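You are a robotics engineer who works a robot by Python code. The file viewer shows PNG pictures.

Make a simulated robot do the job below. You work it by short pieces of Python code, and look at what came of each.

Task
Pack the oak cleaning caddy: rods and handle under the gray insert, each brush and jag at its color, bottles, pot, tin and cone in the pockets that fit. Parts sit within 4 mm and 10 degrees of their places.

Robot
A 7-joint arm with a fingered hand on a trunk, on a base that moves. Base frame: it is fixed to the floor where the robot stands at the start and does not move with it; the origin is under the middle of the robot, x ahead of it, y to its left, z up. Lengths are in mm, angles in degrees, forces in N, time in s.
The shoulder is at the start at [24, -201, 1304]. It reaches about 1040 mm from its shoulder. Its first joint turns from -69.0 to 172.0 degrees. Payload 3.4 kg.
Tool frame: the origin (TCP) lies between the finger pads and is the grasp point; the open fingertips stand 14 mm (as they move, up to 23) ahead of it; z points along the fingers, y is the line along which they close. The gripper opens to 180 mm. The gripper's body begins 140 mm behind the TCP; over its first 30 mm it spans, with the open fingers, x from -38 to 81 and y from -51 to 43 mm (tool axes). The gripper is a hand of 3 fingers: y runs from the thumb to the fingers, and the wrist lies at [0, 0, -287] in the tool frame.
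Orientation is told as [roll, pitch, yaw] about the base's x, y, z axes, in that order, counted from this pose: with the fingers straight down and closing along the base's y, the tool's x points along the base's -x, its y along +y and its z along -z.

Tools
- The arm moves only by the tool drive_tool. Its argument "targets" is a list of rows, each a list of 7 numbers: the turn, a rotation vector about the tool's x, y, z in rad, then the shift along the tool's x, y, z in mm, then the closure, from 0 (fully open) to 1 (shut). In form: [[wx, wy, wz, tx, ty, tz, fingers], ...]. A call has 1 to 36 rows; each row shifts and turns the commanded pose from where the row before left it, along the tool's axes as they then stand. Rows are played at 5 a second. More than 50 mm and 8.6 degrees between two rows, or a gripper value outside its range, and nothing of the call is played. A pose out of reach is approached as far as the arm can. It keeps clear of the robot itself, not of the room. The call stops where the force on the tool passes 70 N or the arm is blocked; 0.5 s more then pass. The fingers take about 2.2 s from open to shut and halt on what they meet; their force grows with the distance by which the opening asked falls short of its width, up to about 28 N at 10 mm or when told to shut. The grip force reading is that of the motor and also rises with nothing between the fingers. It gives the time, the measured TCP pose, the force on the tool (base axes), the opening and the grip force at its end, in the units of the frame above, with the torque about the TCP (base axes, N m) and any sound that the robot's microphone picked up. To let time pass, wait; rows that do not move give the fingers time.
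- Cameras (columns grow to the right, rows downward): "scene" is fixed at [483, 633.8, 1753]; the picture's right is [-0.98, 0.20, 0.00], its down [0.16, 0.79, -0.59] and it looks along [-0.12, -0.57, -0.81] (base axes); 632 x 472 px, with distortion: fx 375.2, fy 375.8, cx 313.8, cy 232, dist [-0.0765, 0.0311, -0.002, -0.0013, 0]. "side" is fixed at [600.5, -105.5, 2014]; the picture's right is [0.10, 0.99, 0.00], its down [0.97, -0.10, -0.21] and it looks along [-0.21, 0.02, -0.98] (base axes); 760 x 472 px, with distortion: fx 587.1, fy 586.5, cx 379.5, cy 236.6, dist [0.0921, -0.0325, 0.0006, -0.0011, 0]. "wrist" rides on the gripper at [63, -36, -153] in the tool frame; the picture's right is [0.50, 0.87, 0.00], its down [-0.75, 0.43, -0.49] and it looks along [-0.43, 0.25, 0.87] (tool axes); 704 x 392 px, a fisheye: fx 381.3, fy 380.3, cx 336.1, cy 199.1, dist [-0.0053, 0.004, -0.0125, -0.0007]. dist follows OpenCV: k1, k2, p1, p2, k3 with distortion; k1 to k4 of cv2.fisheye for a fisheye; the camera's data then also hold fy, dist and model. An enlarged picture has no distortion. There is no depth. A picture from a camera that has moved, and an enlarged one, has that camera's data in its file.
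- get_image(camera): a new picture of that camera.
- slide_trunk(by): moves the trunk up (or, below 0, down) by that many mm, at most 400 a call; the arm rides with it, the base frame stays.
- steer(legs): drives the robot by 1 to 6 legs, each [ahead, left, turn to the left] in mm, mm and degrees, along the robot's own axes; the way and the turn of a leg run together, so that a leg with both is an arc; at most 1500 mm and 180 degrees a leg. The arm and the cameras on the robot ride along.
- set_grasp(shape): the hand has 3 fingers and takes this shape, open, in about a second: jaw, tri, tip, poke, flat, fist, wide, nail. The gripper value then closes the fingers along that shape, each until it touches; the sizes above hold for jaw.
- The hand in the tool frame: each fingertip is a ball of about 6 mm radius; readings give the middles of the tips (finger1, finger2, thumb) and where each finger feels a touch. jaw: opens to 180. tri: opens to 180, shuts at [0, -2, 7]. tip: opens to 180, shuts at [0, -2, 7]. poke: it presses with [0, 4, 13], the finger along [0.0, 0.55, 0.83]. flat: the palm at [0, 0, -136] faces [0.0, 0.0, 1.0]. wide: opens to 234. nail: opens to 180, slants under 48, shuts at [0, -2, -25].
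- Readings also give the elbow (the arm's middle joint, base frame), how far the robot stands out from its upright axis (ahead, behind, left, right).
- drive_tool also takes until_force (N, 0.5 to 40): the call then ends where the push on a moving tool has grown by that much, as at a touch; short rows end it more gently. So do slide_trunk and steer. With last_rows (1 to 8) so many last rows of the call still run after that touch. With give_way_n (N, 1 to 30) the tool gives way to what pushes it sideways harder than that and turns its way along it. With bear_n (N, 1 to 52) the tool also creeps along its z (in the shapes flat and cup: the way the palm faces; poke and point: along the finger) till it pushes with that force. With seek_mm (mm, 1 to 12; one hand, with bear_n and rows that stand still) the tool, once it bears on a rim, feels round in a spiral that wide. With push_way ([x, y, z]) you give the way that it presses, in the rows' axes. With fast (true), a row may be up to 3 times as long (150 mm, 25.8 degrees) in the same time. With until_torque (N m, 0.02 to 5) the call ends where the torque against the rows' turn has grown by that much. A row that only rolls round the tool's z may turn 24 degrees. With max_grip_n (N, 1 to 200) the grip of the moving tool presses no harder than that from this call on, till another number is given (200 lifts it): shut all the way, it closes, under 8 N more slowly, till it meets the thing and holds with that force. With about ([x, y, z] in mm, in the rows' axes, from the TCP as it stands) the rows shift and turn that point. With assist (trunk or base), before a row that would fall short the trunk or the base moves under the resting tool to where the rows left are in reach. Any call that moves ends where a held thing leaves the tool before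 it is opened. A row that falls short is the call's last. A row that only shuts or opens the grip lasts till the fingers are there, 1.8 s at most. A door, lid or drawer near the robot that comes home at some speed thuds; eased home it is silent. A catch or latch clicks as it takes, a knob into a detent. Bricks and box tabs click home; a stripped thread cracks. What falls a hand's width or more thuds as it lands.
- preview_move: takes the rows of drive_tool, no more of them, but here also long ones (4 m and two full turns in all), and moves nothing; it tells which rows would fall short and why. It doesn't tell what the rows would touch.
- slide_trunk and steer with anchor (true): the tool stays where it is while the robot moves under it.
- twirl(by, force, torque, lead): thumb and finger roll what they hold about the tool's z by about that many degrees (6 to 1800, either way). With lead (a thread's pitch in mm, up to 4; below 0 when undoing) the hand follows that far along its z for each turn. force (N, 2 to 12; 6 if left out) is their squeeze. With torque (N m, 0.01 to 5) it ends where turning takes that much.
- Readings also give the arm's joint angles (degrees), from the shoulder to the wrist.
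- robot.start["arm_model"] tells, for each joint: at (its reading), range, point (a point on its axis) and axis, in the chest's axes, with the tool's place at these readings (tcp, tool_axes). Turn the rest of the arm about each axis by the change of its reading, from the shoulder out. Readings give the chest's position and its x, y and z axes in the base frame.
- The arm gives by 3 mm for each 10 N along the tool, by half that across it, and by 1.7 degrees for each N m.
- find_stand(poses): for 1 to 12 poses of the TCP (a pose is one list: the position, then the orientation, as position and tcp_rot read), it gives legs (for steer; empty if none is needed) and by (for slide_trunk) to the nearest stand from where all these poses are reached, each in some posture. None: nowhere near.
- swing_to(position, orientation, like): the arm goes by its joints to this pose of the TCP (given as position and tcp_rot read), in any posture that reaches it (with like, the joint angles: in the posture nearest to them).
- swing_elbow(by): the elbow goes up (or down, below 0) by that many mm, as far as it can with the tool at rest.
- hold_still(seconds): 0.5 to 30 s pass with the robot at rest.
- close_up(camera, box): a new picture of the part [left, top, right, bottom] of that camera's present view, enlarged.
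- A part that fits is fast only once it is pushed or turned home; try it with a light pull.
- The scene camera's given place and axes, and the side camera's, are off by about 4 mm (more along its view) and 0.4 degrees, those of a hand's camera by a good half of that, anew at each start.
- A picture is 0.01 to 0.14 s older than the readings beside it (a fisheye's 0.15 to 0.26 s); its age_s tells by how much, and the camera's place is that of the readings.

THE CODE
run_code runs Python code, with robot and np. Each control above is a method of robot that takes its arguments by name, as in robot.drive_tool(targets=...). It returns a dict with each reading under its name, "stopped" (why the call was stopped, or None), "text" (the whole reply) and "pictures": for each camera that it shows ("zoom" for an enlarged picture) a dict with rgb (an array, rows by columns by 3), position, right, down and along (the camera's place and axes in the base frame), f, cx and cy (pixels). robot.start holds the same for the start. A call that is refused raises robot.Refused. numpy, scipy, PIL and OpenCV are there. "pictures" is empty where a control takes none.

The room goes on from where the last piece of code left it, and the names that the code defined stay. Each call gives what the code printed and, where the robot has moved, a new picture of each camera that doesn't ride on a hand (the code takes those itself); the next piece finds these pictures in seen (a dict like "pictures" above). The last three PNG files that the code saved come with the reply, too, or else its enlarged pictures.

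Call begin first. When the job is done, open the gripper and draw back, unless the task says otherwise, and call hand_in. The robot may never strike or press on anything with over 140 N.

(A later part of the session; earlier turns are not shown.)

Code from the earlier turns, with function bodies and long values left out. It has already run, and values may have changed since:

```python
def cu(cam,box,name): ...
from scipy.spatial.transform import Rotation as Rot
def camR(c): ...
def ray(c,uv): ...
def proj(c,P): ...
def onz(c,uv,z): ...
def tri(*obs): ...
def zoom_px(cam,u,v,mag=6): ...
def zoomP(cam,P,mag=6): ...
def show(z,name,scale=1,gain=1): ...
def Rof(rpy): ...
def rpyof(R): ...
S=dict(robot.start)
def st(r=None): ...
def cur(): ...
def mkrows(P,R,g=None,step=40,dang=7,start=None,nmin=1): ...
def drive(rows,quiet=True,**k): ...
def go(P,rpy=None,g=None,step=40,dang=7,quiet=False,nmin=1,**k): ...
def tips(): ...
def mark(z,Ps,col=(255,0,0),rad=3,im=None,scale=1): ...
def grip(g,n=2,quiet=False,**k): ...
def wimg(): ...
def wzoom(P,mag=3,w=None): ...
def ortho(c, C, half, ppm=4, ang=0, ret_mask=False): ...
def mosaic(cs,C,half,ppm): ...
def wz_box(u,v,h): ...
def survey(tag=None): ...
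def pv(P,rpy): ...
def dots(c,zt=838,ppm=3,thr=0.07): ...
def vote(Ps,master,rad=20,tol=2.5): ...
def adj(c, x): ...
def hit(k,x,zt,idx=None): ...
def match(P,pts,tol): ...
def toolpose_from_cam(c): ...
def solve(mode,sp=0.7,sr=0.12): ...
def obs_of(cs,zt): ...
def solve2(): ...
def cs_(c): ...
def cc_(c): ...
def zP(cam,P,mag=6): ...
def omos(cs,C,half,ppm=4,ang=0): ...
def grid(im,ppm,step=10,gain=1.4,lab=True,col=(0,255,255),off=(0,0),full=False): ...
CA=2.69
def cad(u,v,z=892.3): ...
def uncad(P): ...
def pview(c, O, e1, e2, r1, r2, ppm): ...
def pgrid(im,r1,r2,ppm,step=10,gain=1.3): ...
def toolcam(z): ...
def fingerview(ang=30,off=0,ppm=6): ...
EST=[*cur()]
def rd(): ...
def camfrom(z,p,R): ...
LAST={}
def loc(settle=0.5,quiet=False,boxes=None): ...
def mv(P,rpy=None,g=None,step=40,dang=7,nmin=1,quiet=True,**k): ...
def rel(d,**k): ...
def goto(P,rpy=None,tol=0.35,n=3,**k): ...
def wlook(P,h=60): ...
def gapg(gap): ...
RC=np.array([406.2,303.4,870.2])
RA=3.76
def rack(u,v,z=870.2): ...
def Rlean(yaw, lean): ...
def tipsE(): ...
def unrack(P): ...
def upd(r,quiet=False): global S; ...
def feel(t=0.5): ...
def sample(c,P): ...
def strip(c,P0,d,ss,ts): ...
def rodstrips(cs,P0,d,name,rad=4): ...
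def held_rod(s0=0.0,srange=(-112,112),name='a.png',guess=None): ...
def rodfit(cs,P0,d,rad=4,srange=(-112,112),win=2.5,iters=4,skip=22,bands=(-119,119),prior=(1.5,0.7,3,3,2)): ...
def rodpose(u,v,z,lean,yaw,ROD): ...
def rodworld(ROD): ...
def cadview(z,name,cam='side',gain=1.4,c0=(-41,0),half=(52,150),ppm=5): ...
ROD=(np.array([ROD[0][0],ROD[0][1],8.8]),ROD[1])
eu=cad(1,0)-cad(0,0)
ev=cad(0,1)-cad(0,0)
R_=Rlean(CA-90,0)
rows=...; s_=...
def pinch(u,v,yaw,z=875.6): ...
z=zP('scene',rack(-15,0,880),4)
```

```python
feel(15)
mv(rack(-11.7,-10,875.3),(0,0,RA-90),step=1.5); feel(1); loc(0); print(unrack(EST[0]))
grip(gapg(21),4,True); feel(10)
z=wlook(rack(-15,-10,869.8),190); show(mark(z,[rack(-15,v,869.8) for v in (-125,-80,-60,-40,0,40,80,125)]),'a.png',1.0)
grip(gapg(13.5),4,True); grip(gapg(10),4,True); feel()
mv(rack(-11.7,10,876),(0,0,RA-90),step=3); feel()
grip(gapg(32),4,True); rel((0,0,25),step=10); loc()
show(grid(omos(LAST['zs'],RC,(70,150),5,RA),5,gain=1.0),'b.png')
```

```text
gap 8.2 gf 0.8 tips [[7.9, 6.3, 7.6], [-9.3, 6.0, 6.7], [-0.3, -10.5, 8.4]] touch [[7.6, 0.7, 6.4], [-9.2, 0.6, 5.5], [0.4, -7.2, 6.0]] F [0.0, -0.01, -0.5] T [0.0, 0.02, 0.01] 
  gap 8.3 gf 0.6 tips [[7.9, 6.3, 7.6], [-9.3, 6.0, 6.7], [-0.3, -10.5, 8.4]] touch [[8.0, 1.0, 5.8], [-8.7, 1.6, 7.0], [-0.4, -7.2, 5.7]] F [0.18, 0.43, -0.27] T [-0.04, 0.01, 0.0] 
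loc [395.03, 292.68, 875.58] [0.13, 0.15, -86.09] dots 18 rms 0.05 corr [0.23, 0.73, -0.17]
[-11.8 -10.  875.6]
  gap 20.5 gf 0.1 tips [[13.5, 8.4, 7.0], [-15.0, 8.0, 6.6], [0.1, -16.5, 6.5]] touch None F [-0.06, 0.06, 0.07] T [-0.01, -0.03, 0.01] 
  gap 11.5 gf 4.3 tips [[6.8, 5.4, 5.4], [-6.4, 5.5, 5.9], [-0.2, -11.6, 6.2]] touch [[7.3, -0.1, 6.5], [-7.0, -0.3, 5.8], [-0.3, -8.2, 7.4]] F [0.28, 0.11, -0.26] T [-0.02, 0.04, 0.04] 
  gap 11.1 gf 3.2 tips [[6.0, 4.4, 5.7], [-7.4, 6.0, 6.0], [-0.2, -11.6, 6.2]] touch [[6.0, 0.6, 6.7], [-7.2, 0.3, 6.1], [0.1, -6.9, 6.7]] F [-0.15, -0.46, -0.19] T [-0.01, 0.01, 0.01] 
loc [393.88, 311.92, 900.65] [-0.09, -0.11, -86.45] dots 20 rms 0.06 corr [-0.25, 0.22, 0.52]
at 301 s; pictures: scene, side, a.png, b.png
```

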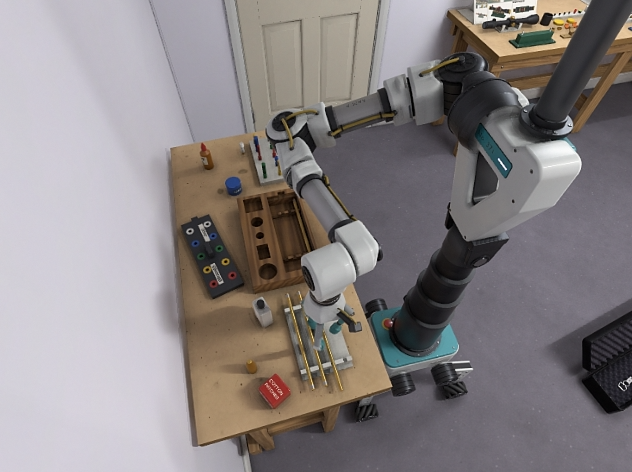

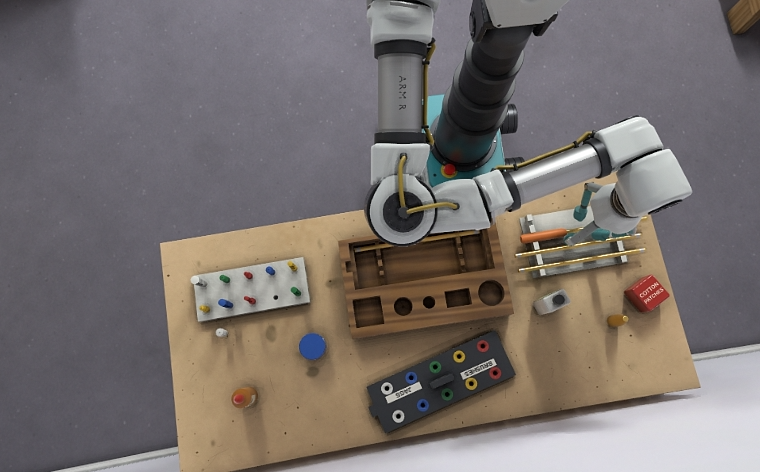

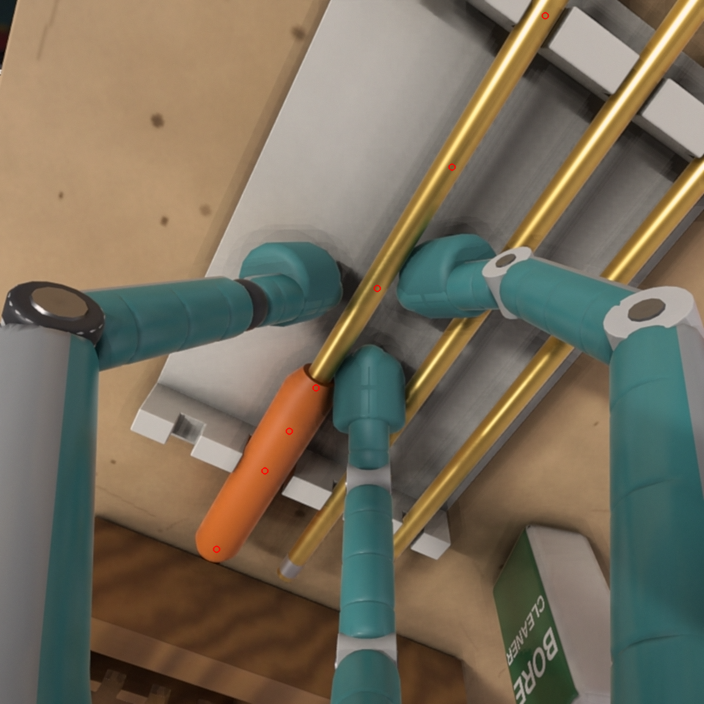

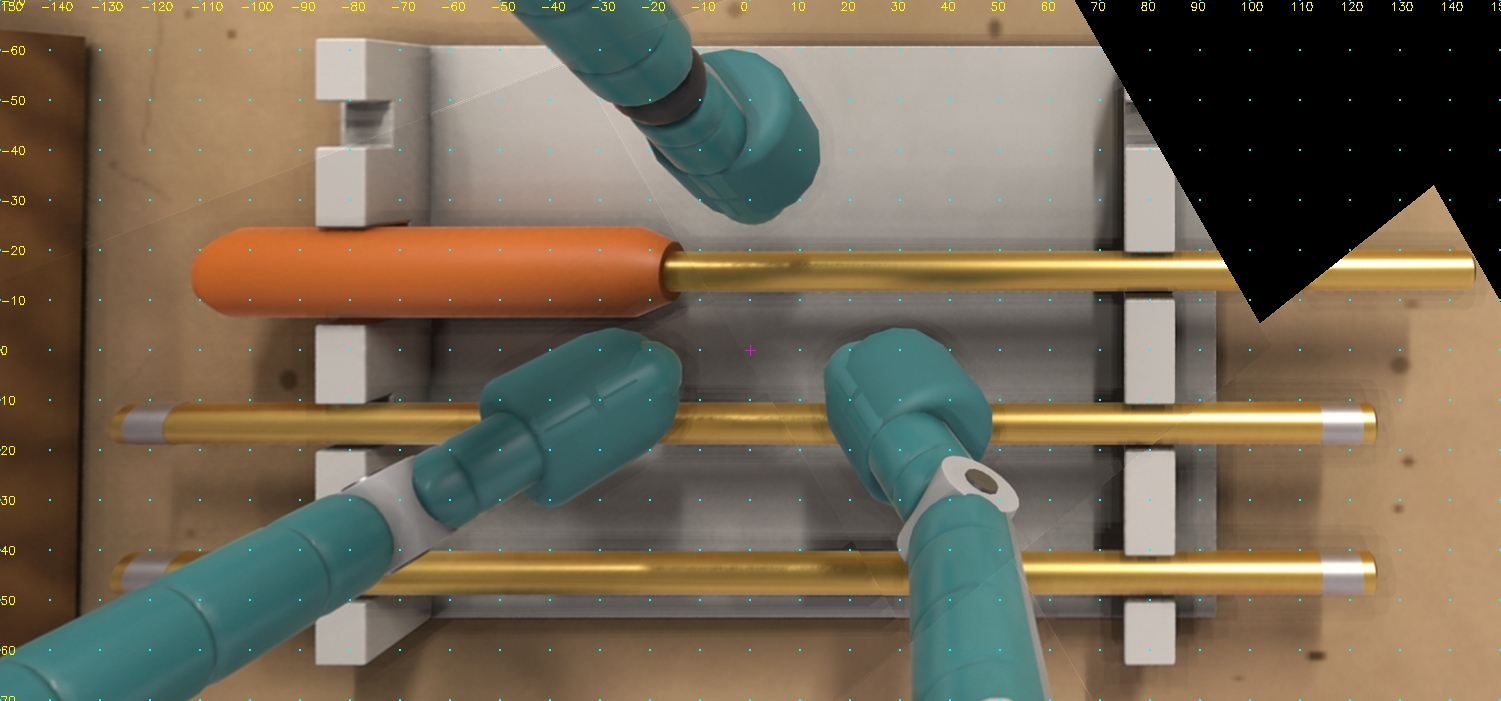

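```python
mv(rack(-10.6,-37.4,900),(0,0,RA-90),step=15)
r=mv(rack(-10.6,-37.4,879),(0,0,RA-90),step=4,until_force=3)
goto(rack(-11.0,-37.4,875.7),(0,0,RA-90),tol=0.5,n=4); print('  rack frame',unrack(EST[0])); feel()
grip(gapg(24),4,True,max_grip_n=10); feel()
grip(gapg(20),4,True); feel(1)
grip(1.0,4,True); feel(1)
for i in range(3):
    rel((0,0,1.7)); feel(1.5); p,_=loc(0,True); print(unrack(p))
z=wlook(rack(-15,-37,869.8),190); show(mark(z,[rack(-15.6,v,869.8) for v in (-105,-80,-60,-40,0,40,80,145)]),'a.png',1.0)
z=zP('scene',rack(-15,0,880),4); show(mark(z,[rack(-15.6,v,869.8) for v in (-105,-80,0,80,145)]),'b.png',1.7)
```

```text
at [397.66, 265.21, 876.09] [0.09, -0.1, -85.96] err 0.42 mm 0.31 deg tries 4
  rack frame [-11.  -37.5 876.1]
  gap 31.3 gf 0.1 tips [[19.1, 11.3, 7.3], [-18.7, 10.9, 7.3], [-0.4, -22.1, 8.5]] touch None F [-0.03, -0.1, -0.25] T [-0.02, 0.03, 0.02] 
  gap 25.6 gf 4.1 tips [[14.9, 9.5, 6.9], [-15.9, 8.9, 6.9], [-0.2, -17.6, 7.7]] touch [[14.5, 4.1, 7.1], [-15.1, 4.3, 6.9], [-0.2, -13.0, 6.4]] F [-0.51, 0.04, 0.5] T [0.02, 0.0, -0.02] 
  gap 23.3 gf 8.9 tips [[9.7, 8.0, 6.3], [-10.3, 7.0, 4.9], [-0.2, -17.6, 7.7]] touch [[10.2, 2.5, 6.5], [-9.6, 2.5, 4.3], [-0.9, -13.9, 6.3]] F [1.71, 0.17, 0.09] T [0.02, -0.03, -0.02] 
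  gap 22.8 gf 9.6 tips [[9.7, 6.8, 6.6], [-10.3, 7.0, 4.9], [-0.2, -17.6, 7.7]] touch [[9.7, 2.3, 6.5], [-9.9, 2.7, 5.4], [0.2, -13.7, 6.7]] F [2.55, 0.27, -0.02] T [0.03, 0.01, -0.01] 
  gap 22.6 gf 9.8 tips [[9.7, 6.8, 6.6], [-10.3, 7.0, 4.9], [-0.2, -17.6, 7.7]] touch [[9.8, 3.4, 5.8], [-10.3, 3.3, 5.9], [0.2, -14.0, 7.5]] F [2.88, 0.32, -1.07] T [0.01, 0.0, 0.02] 
[-10.4 -37.2 877.2]
  gap 22.6 gf 10.3 tips [[9.7, 6.8, 6.6], [-10.3, 7.0, 4.9], [-0.2, -17.6, 7.7]] touch [[10.2, 3.3, 5.7], [-10.0, 3.0, 4.9], [0.0, -13.7, 6.9]] F [1.36, 0.22, -1.34] T [-0.01, -0.03, -0.01] 
[-10.3 -37.9 878.9]
  gap 22.6 gf 10.4 tips [[9.7, 6.8, 6.6], [-10.3, 7.0, 4.9], [-0.2, -17.6, 7.7]] touch [[9.7, 3.2, 6.5], [-9.8, 3.4, 4.6], [0.7, -14.4, 7.6]] F [2.12, -0.21, -1.54] T [-0.02, -0.02, 0.0] 
[-10.5 -37.3 880. ]
at 322 s; pictures: scene, side, a.png, b.png
```

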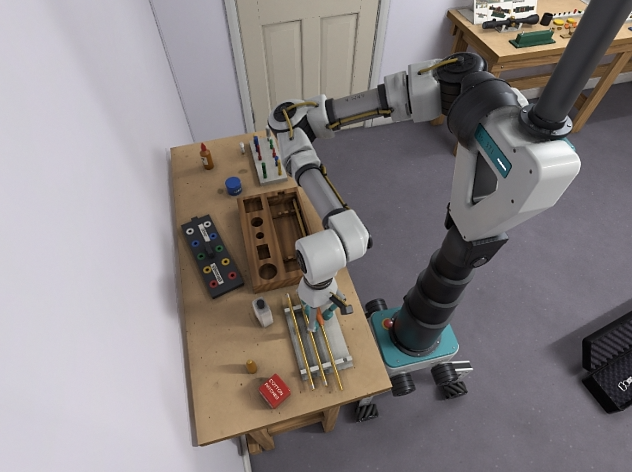

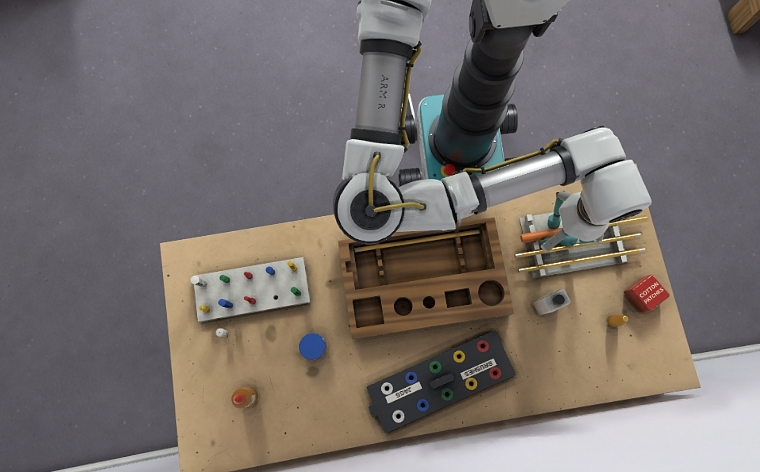

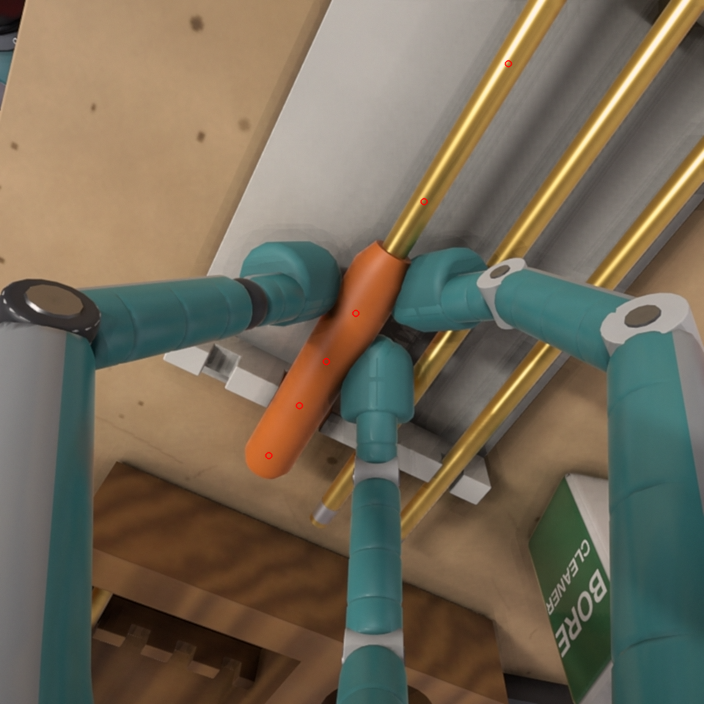

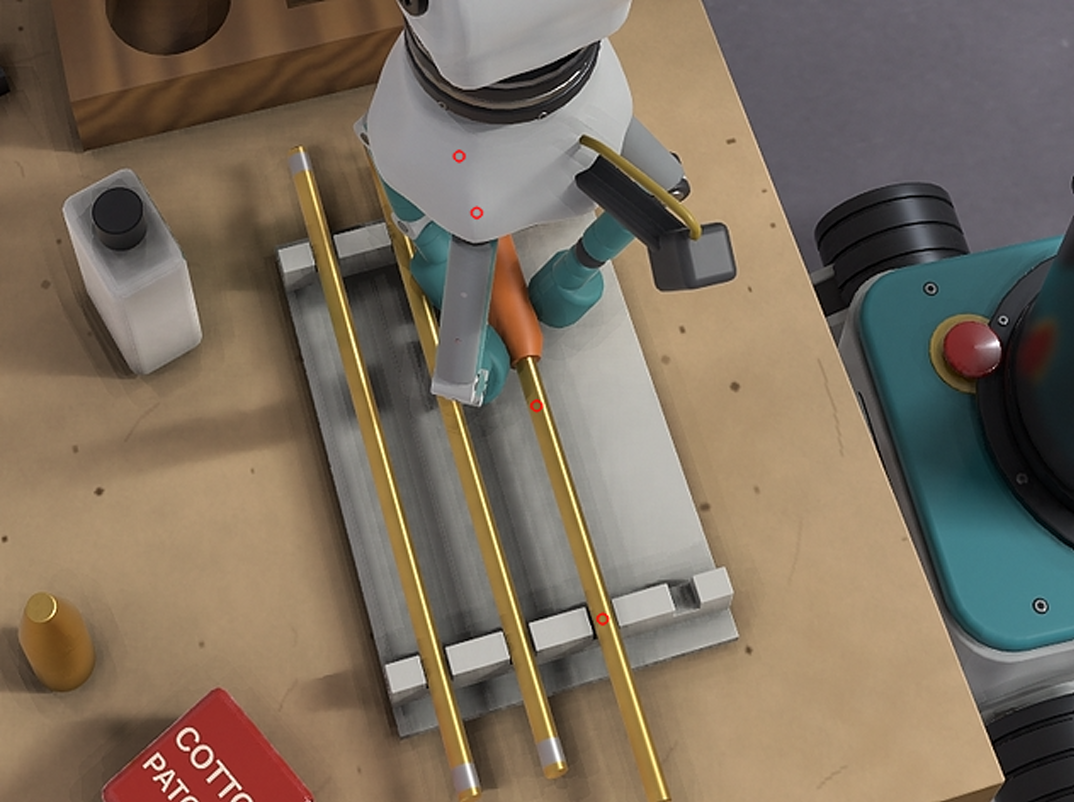

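```python
rel(1.0*eu+[0,0,2]); feel(); rel((0,0,8),step=2); feel(); loc(0)
def held_handle(guess,name='a.png'):
    p,R=EST; Pt,dt=guess; P0=p+R@Pt; d=R@dt
    cs=[z for z in LAST['zs'][2:]]+[zP(cam,P0+d*s,6) for cam in('scene','side') for s in(-70,70)]
    P0,d=rodfit(cs,P0,d,srange=(-28,120),skip=0,bands=(),prior=(2,2,3,3,1),win=3.5); rodstrips(cs,P0,d,name)
    Pt=R.T@(P0-p); dt=R.T@d; print('  handle in tool',Pt.round(2).tolist(),'at grip',(Pt-dt*Pt[0]).round(2).tolist(),'dir deg (y,z)',np.degrees(dt[1:]).round(2).tolist())
    return Pt,dt
HND=held_handle((np.array([57,-5.4,6.3]),np.array([1.,0,0])))
```

```text
gap 22.6 gf 10.5 tips [[8.9, 8.1, 5.5], [-10.3, 7.0, 4.9], [-0.2, -17.6, 7.7]] touch [[9.2, 2.9, 6.0], [-10.4, 3.1, 5.4], [-0.5, -14.4, 7.1]] F [0.08, -0.31, -1.03] T [-0.01, -0.02, -0.02] 
  gap 22.6 gf 10.3 tips [[8.9, 8.1, 5.5], [-10.3, 7.0, 4.9], [-0.2, -17.6, 7.7]] touch [[9.7, 2.4, 6.2], [-10.1, 3.0, 4.4], [0.4, -15.5, 7.4]] F [0.06, -0.05, -0.93] T [0.0, 0.02, -0.03] 
loc [398.76, 265.0, 890.36] [0.1, -0.12, -85.94] dots 23 rms 0.04 corr [-0.01, -0.58, -0.38]
  rodfit n [18, 0, 7, 0, 20, 47, 2, 21] of 119 bands []
  handle in tool [57.0, -5.04, 7.26] at grip [0.01, -6.05, 6.47] dir deg (y,z) [1.01, 0.79]
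at 325 s; pictures: scene, side, a.png
```

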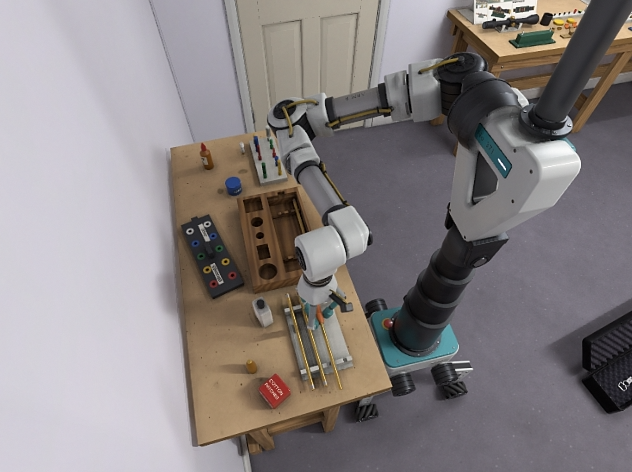

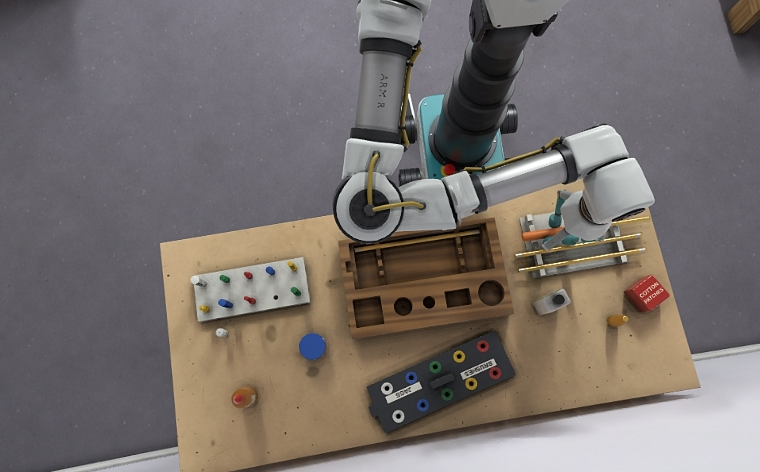

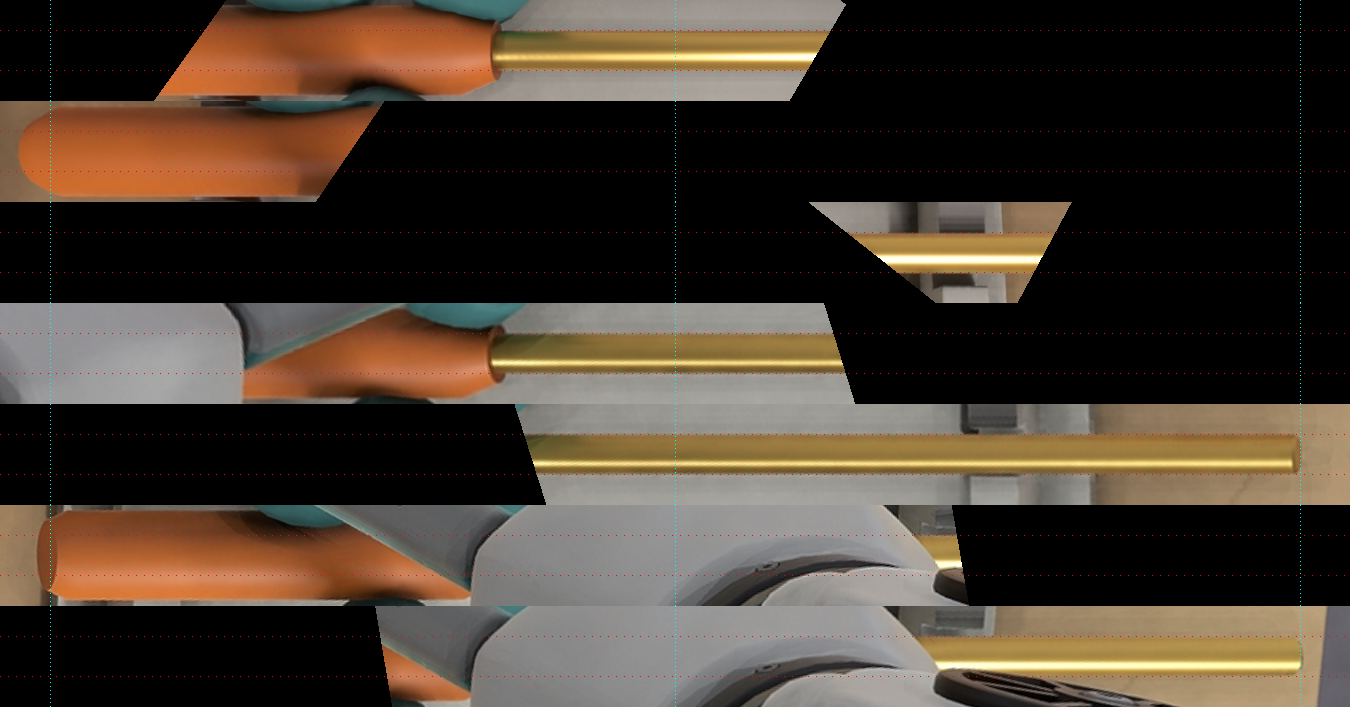

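```python
HND=(HND[0]-0.6*HND[1],HND[1])
rel((0,0,45),step=8); feel()
mv(*rodpose(-28,0,932,0,CA-90,HND),step=16); feel(); loc(0)
HND=held_handle(HND); 
mv(*rodpose(-28,0,890,0,CA-90,HND),step=10); feel(); loc(0); print(rodworld(HND))
HND=held_handle(HND); print(rodworld(HND))
cadview(890,'b.png',c0=(-40,0))
P,R=rodpose(-14,0,884,30,CA-90,HND); print(robot.preview_move(targets=mkrows(P,R,start=tuple(EST),dang=4))['text'])
```

```text
gap 22.6 gf 10.1 tips [[8.9, 8.1, 5.5], [-10.3, 7.0, 4.9], [-0.2, -17.6, 7.7]] touch [[9.1, 3.0, 5.6], [-10.9, 3.2, 5.5], [0.0, -14.8, 7.3]] F [-0.11, -0.29, -0.5] T [-0.02, -0.04, 0.03] 
  gap 22.5 gf 9.8 tips [[8.9, 8.1, 5.5], [-10.5, 6.7, 5.6], [-0.2, -17.6, 7.7]] touch [[9.3, 2.8, 5.6], [-9.3, 3.5, 4.3], [-0.1, -15.3, 7.5]] F [0.14, -0.4, -0.58] T [0.0, 0.01, 0.03] 
loc [433.84, -61.66, 938.97] [0.1, 0.4, -86.44] dots 19 rms 0.05 corr [0.69, 0.25, -0.64]
  rodfit n [18, 0, 8, 0, 32, 50, 17, 41] of 166 bands []
  handle in tool [56.39, -4.98, 7.5] at grip [0.02, -6.15, 6.33] dir deg (y,z) [1.19, 1.19]
  gap 23.2 gf 10.0 tips [[10.4, 7.4, 5.6], [-9.3, 7.0, 5.4], [-0.2, -17.6, 7.7]] touch [[10.4, 2.8, 4.8], [-9.9, 3.2, 5.0], [0.2, -14.5, 6.9]] F [0.08, 0.03, -0.63] T [-0.06, -0.01, 0.01] 
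loc [435.26, -60.22, 896.73] [0.21, 1.46, -86.47] dots 12 rms 0.06 corr [0.6, 0.09, -0.07]
[[-28.0, -123.6, 890.1], [-27.7, -78.6, 890.3], [-27.2, 1.4, 890.7], [-26.7, 81.4, 891.0], [-26.4, 126.4, 891.3]]
  rodfit n [18, 0, 7, 0, 34, 50, 19, 42] of 170 bands []
  handle in tool [56.41, -5.43, 6.99] at grip [0.02, -6.07, 5.85] dir deg (y,z) [0.64, 1.16]
[[-27.3, -123.6, 890.5], [-27.4, -78.6, 890.7], [-27.7, 1.4, 891.2], [-27.9, 81.4, 891.6], [-28.1, 126.4, 891.8]]
every row is in reach
fingertips at the last pose, as now bent (base frame): [[452.0, -51.0, 891.0], [454.0, -70.0, 891.0], [432.0, -62.0, 877.0]]
at 334 s; pictures: scene, side, a.png, b.png
```

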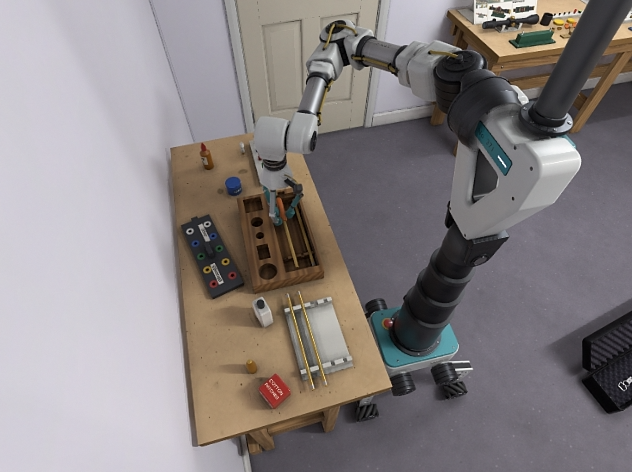

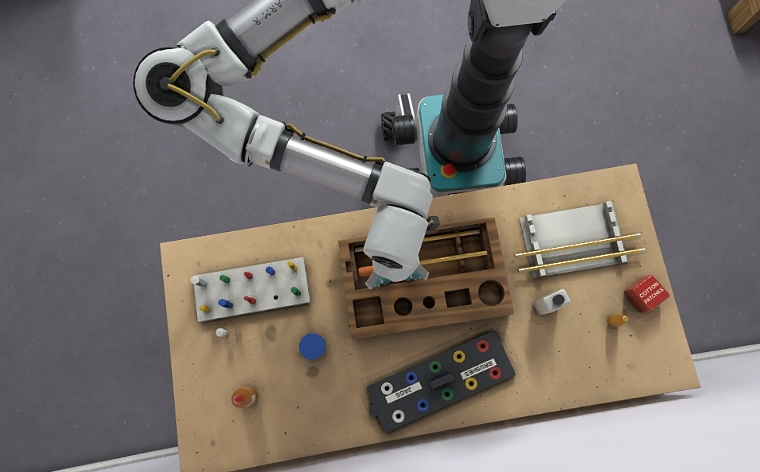

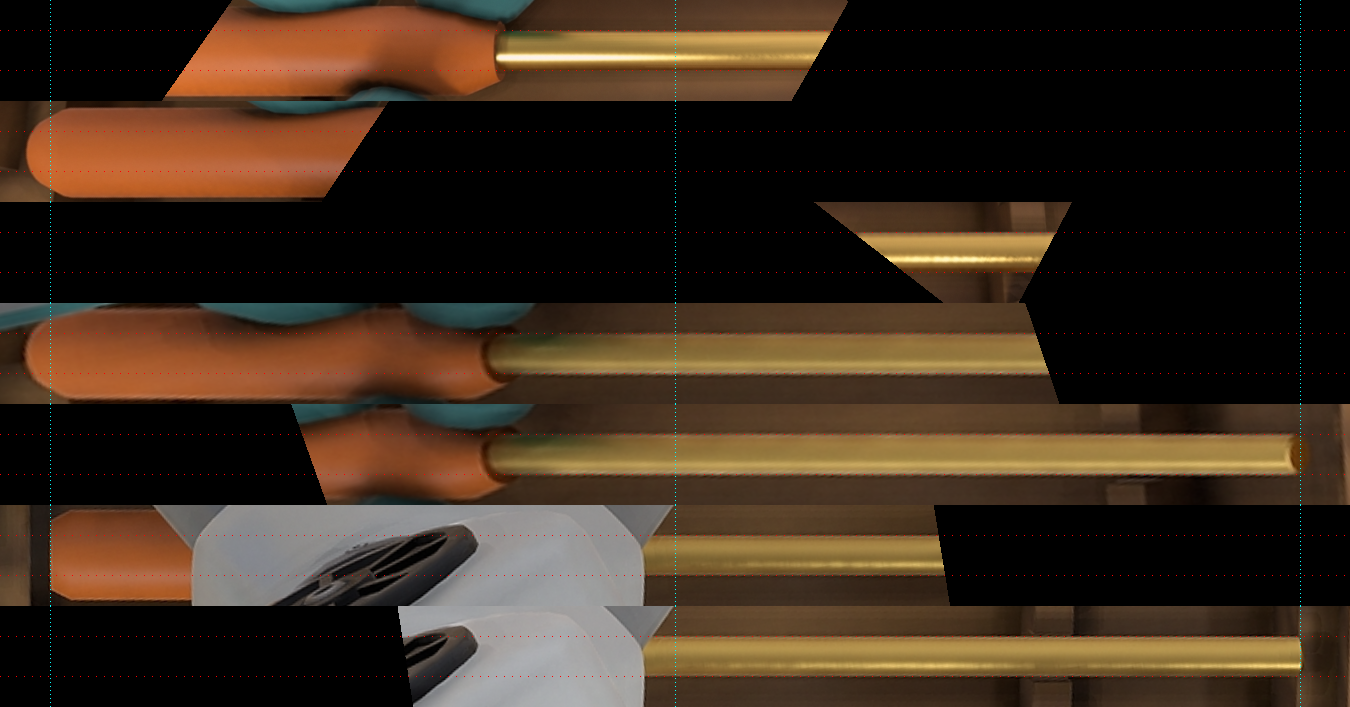

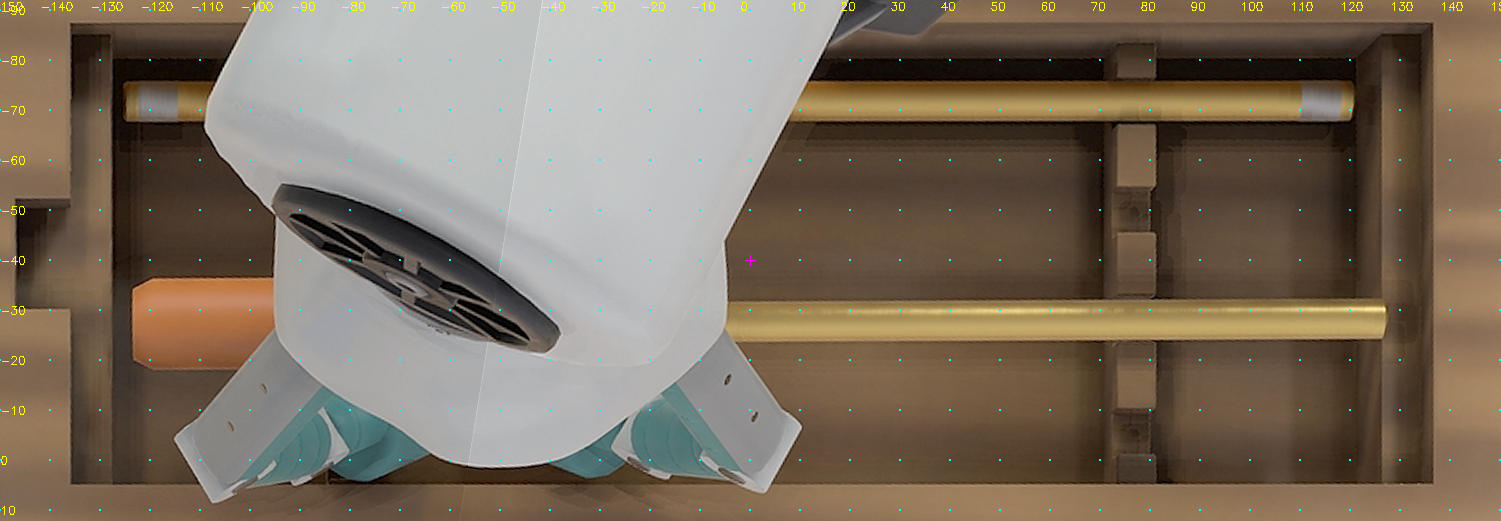

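```python
def rodpose2(A,B,lean,yaw,ROD,v0=0):
    a=cad(A[0],-80+v0,A[1]); b=cad(B[0],80+v0,B[1]); d=(b-a)/np.linalg.norm(b-a)
    P,R=rodpose(0,0,0,lean,yaw,ROD); ax=np.cross(ev,d); Rx=Rot.from_rotvec(ax).as_matrix(); R=Rx@R
    return (a+b)/2-R@ROD[0],R
mv(*rodpose2((-20,890),(-18,890),15,CA-90,HND),dang=3); feel()
mv(*rodpose2((-14,887),(-8.5,885),29,CA-90,HND),dang=3); feel(); loc(0); print(rodworld(HND),S['joint angles'])
HND=held_handle(HND); print(rodworld(HND))
cadview(886,'b.png',c0=(-40,0))
```

```text
gap 23.3 gf 10.0 tips [[10.4, 7.4, 5.6], [-9.3, 7.0, 5.4], [-0.2, -17.6, 7.7]] touch [[9.9, 3.2, 5.0], [-9.8, 3.0, 3.9], [-0.1, -14.9, 7.7]] F [0.38, 0.45, -1.17] T [0.01, 0.03, 0.0] 
  gap 23.3 gf 10.4 tips [[9.6, 6.3, 4.6], [-9.3, 7.0, 5.4], [-0.2, -17.6, 7.7]] touch [[10.1, 3.3, 5.1], [-10.0, 2.5, 5.4], [0.4, -14.3, 6.5]] F [0.2, -0.26, -1.17] T [0.0, 0.01, 0.03] 
loc [445.29, -61.8, 893.96] [29.02, 0.14, -88.1] dots 20 rms 0.05 corr [-0.47, -0.6, -0.33]
[[-16.3, -125.6, 886.6], [-14.8, -80.6, 886.1], [-12.1, -0.7, 885.4], [-9.4, 79.3, 884.6], [-7.9, 124.2, 884.1]] [53.8, 76.0, -93.9, 142.8, 22.2, -67.2, 80.6]
  rodfit n [18, 0, 6, 0, 33, 50, 20, 43] of 170 bands []
  handle in tool [56.41, -6.08, 7.69] at grip [0.01, -6.16, 6.55] dir deg (y,z) [0.08, 1.16]
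[[-15.4, -125.6, 886.2], [-14.3, -80.6, 885.6], [-12.3, -0.7, 884.4], [-10.3, 79.3, 883.3], [-9.2, 124.3, 882.6]]
at 338 s; pictures: scene, side, a.png, b.png
```

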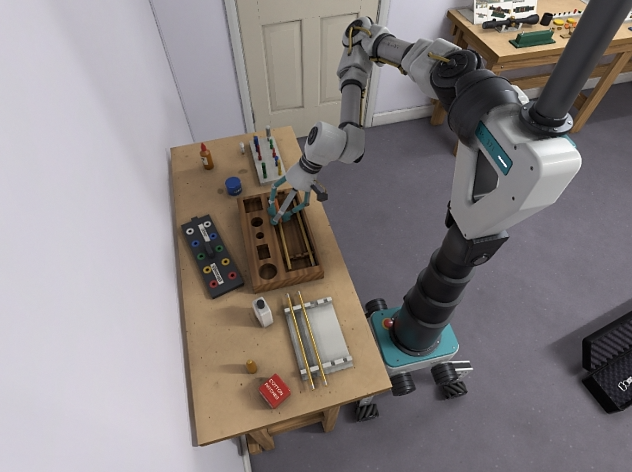

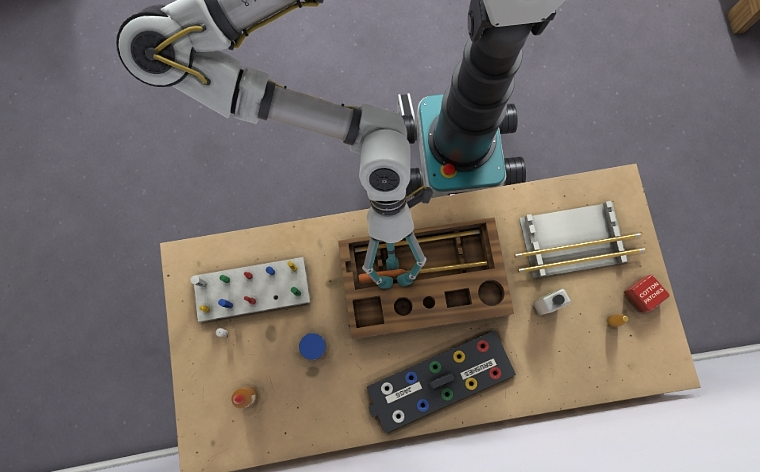

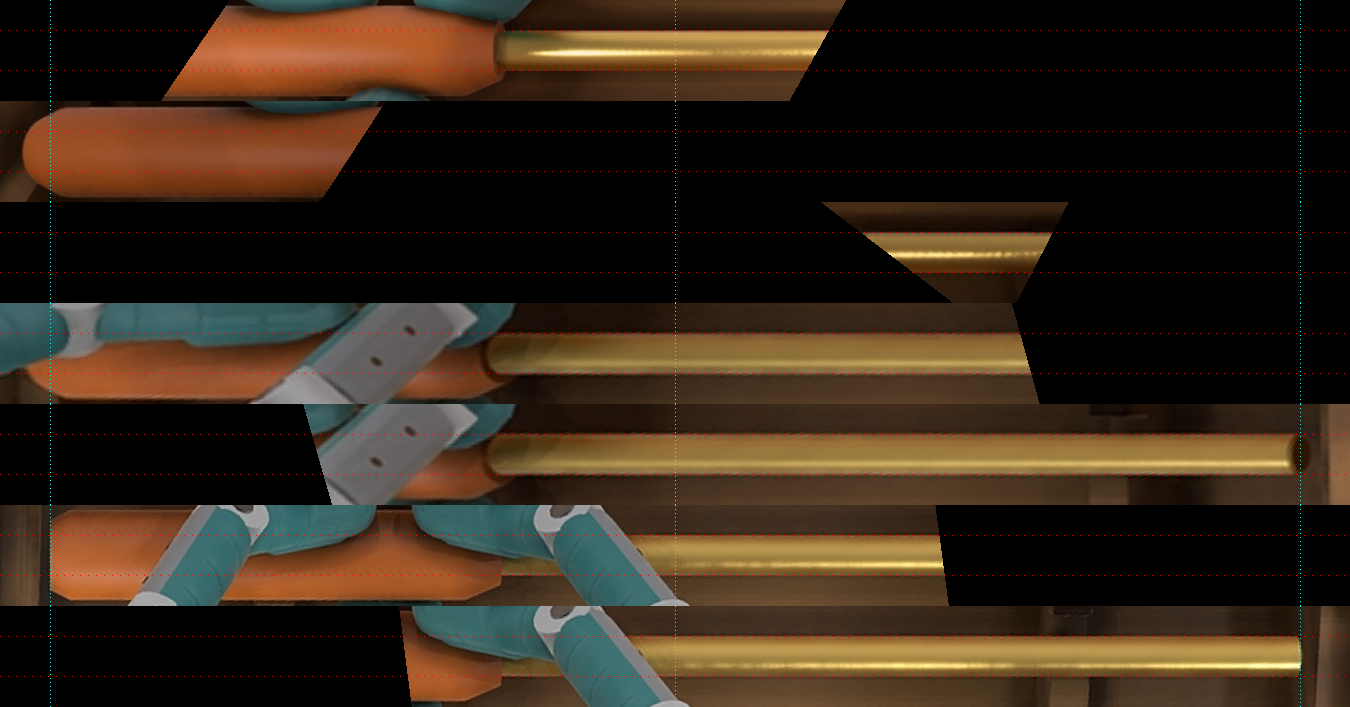

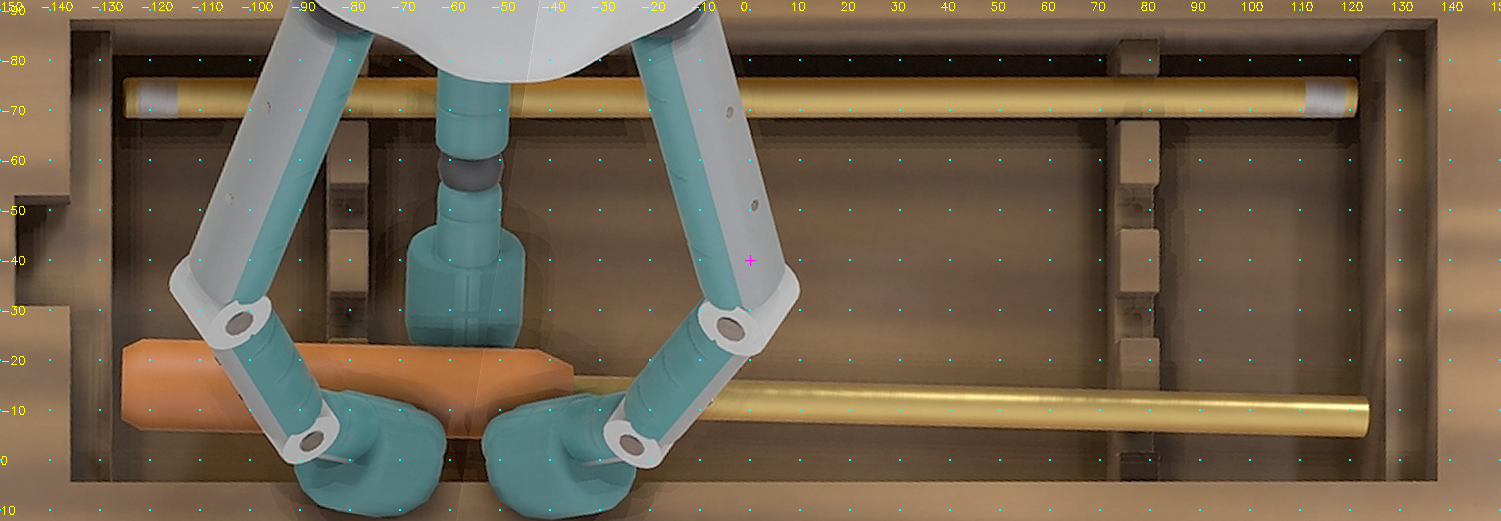

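```python
mv(*rodpose2((-13,884),(-8.0,880),30,CA-90,HND),step=2,dang=1); feel(); loc(0); print(rodworld(HND))
mv(*rodpose2((-12.6,881.6),(-8.0,874.5),30,CA-90,HND),step=1,dang=0.6,until_force=2.5); feel(); loc(0); print(rodworld(HND))
cadview(877,'b.png',c0=(-40,0))
z=wlook(cad(-10,30,878),150); show(z,'a.png',1,1.3)
```

```text
gap 22.2 gf 10.2 tips [[7.0, 5.8, 3.5], [-5.8, 6.9, 3.8], [-0.2, -17.6, 7.7]] touch [[7.0, 4.5, 5.1], [-5.7, 1.7, 3.9], [0.2, -13.9, 7.4]] F [-1.26, 0.75, -0.56] T [-0.01, 0.0, 0.01] 
loc [445.85, -60.63, 892.9] [29.93, -0.62, -88.03] dots 16 rms 0.05 corr [-1.38, 0.84, 0.04]
[[-14.6, -124.6, 886.0], [-13.5, -79.6, 884.8], [-11.6, 0.3, 882.6], [-9.7, 80.3, 880.4], [-8.6, 125.2, 879.1]]
STOPPED stopped in row 4: the force on the tool changed by as much as was asked; the commanded pose now lies on the row's line, as far along as the tool got
  gap 22.5 gf 9.7 tips [[5.2, 7.9, 4.3], [-5.8, 6.9, 3.8], [-0.2, -17.6, 7.7]] touch [[5.8, 5.9, 3.3], [-4.5, 4.3, 4.4], [-0.2, -14.4, 5.8]] F [-1.33, -0.06, -0.24] T [-0.02, -0.04, -0.02] 
loc [445.86, -60.54, 892.21] [29.87, -0.92, -88.29] dots 15 rms 0.04 corr [0.25, -0.03, 0.91]
[[-14.9, -124.5, 885.7], [-13.6, -79.6, 884.2], [-11.3, 0.4, 881.6], [-9.1, 80.3, 879.0], [-7.8, 125.3, 877.5]]
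at 341 s; pictures: scene, side, b.png, a.png
```

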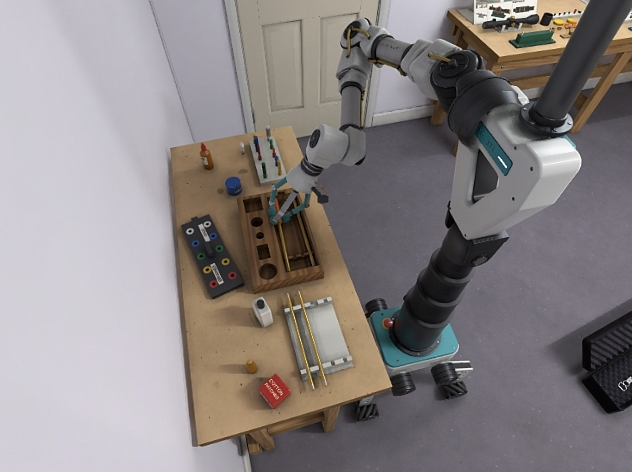

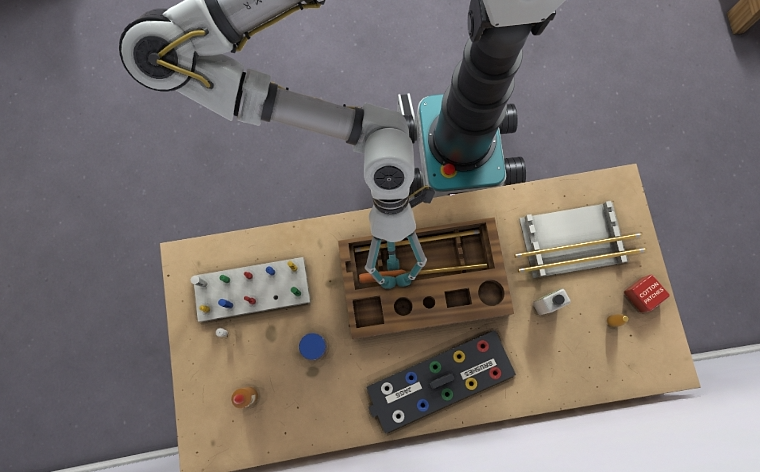

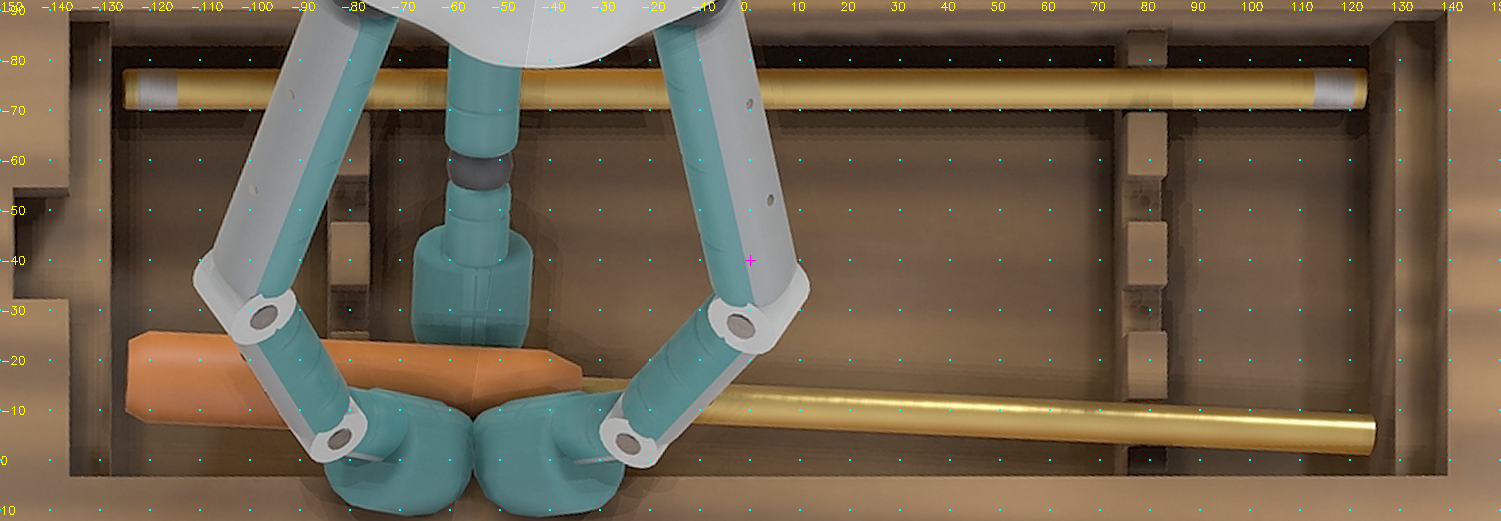

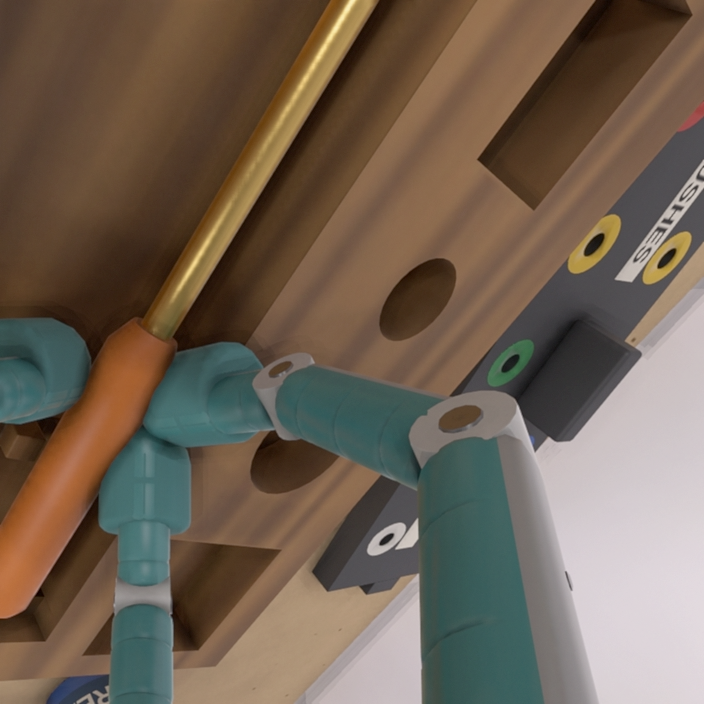

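```python
grip(gapg(26.5),3,True); feel()
mv(EST[0]-EST[1][:,2]*6,step=1.5); feel()
mv(EST[0]-EST[1][:,2]*8,step=2); feel()
mv(cad(-25,-57,915),Rlean(CA-90,15),step=8,dang=5); feel()
mv(cad(-30,-57,960),Rlean(CA-90,0),step=20)
grip(gapg(23),3,True)
mv(rack(18,0,980),(0,0,RA-90))
cadview(870.9,'a.png',c0=(-40,0))
z=zP('scene',cad(-41,0,875),4.5); show(z,'b.png',1.7,1.4)
```

```text
gap 27.2 gf 0.0 tips [[18.4, 7.3, 7.6], [-19.1, 8.1, 6.9], [-0.5, -19.4, 6.5]] touch [[23.4, 15.2, 7.7], [-24.2, 16.0, 8.0], [-0.1, -14.0, 6.1]] F [-7.42, -1.52, 0.88] T [0.03, -0.06, -0.02] 
  gap 27.0 gf 0.1 tips [[18.3, 11.0, 8.5], [-16.2, 10.1, 6.8], [-0.5, -20.2, 7.3]] touch [[20.0, 16.7, 11.4], None, None] F [-3.11, 0.62, 0.1] T [-0.01, 0.02, 0.1] 
  gap 27.1 gf 0.1 tips [[16.9, 9.8, 8.1], [-16.2, 10.1, 6.8], [-0.5, -20.2, 7.3]] touch None F [0.06, -0.1, 0.04] T [0.02, -0.03, -0.03] 
  gap 27.1 gf 0.0 tips [[16.9, 9.8, 8.1], [-16.2, 10.1, 6.8], [-0.5, -20.2, 7.3]] touch None F [-0.19, -0.36, -0.01] T [0.0, -0.02, -0.01]
at 355 s; pictures: scene, side, a.png, b.png
```

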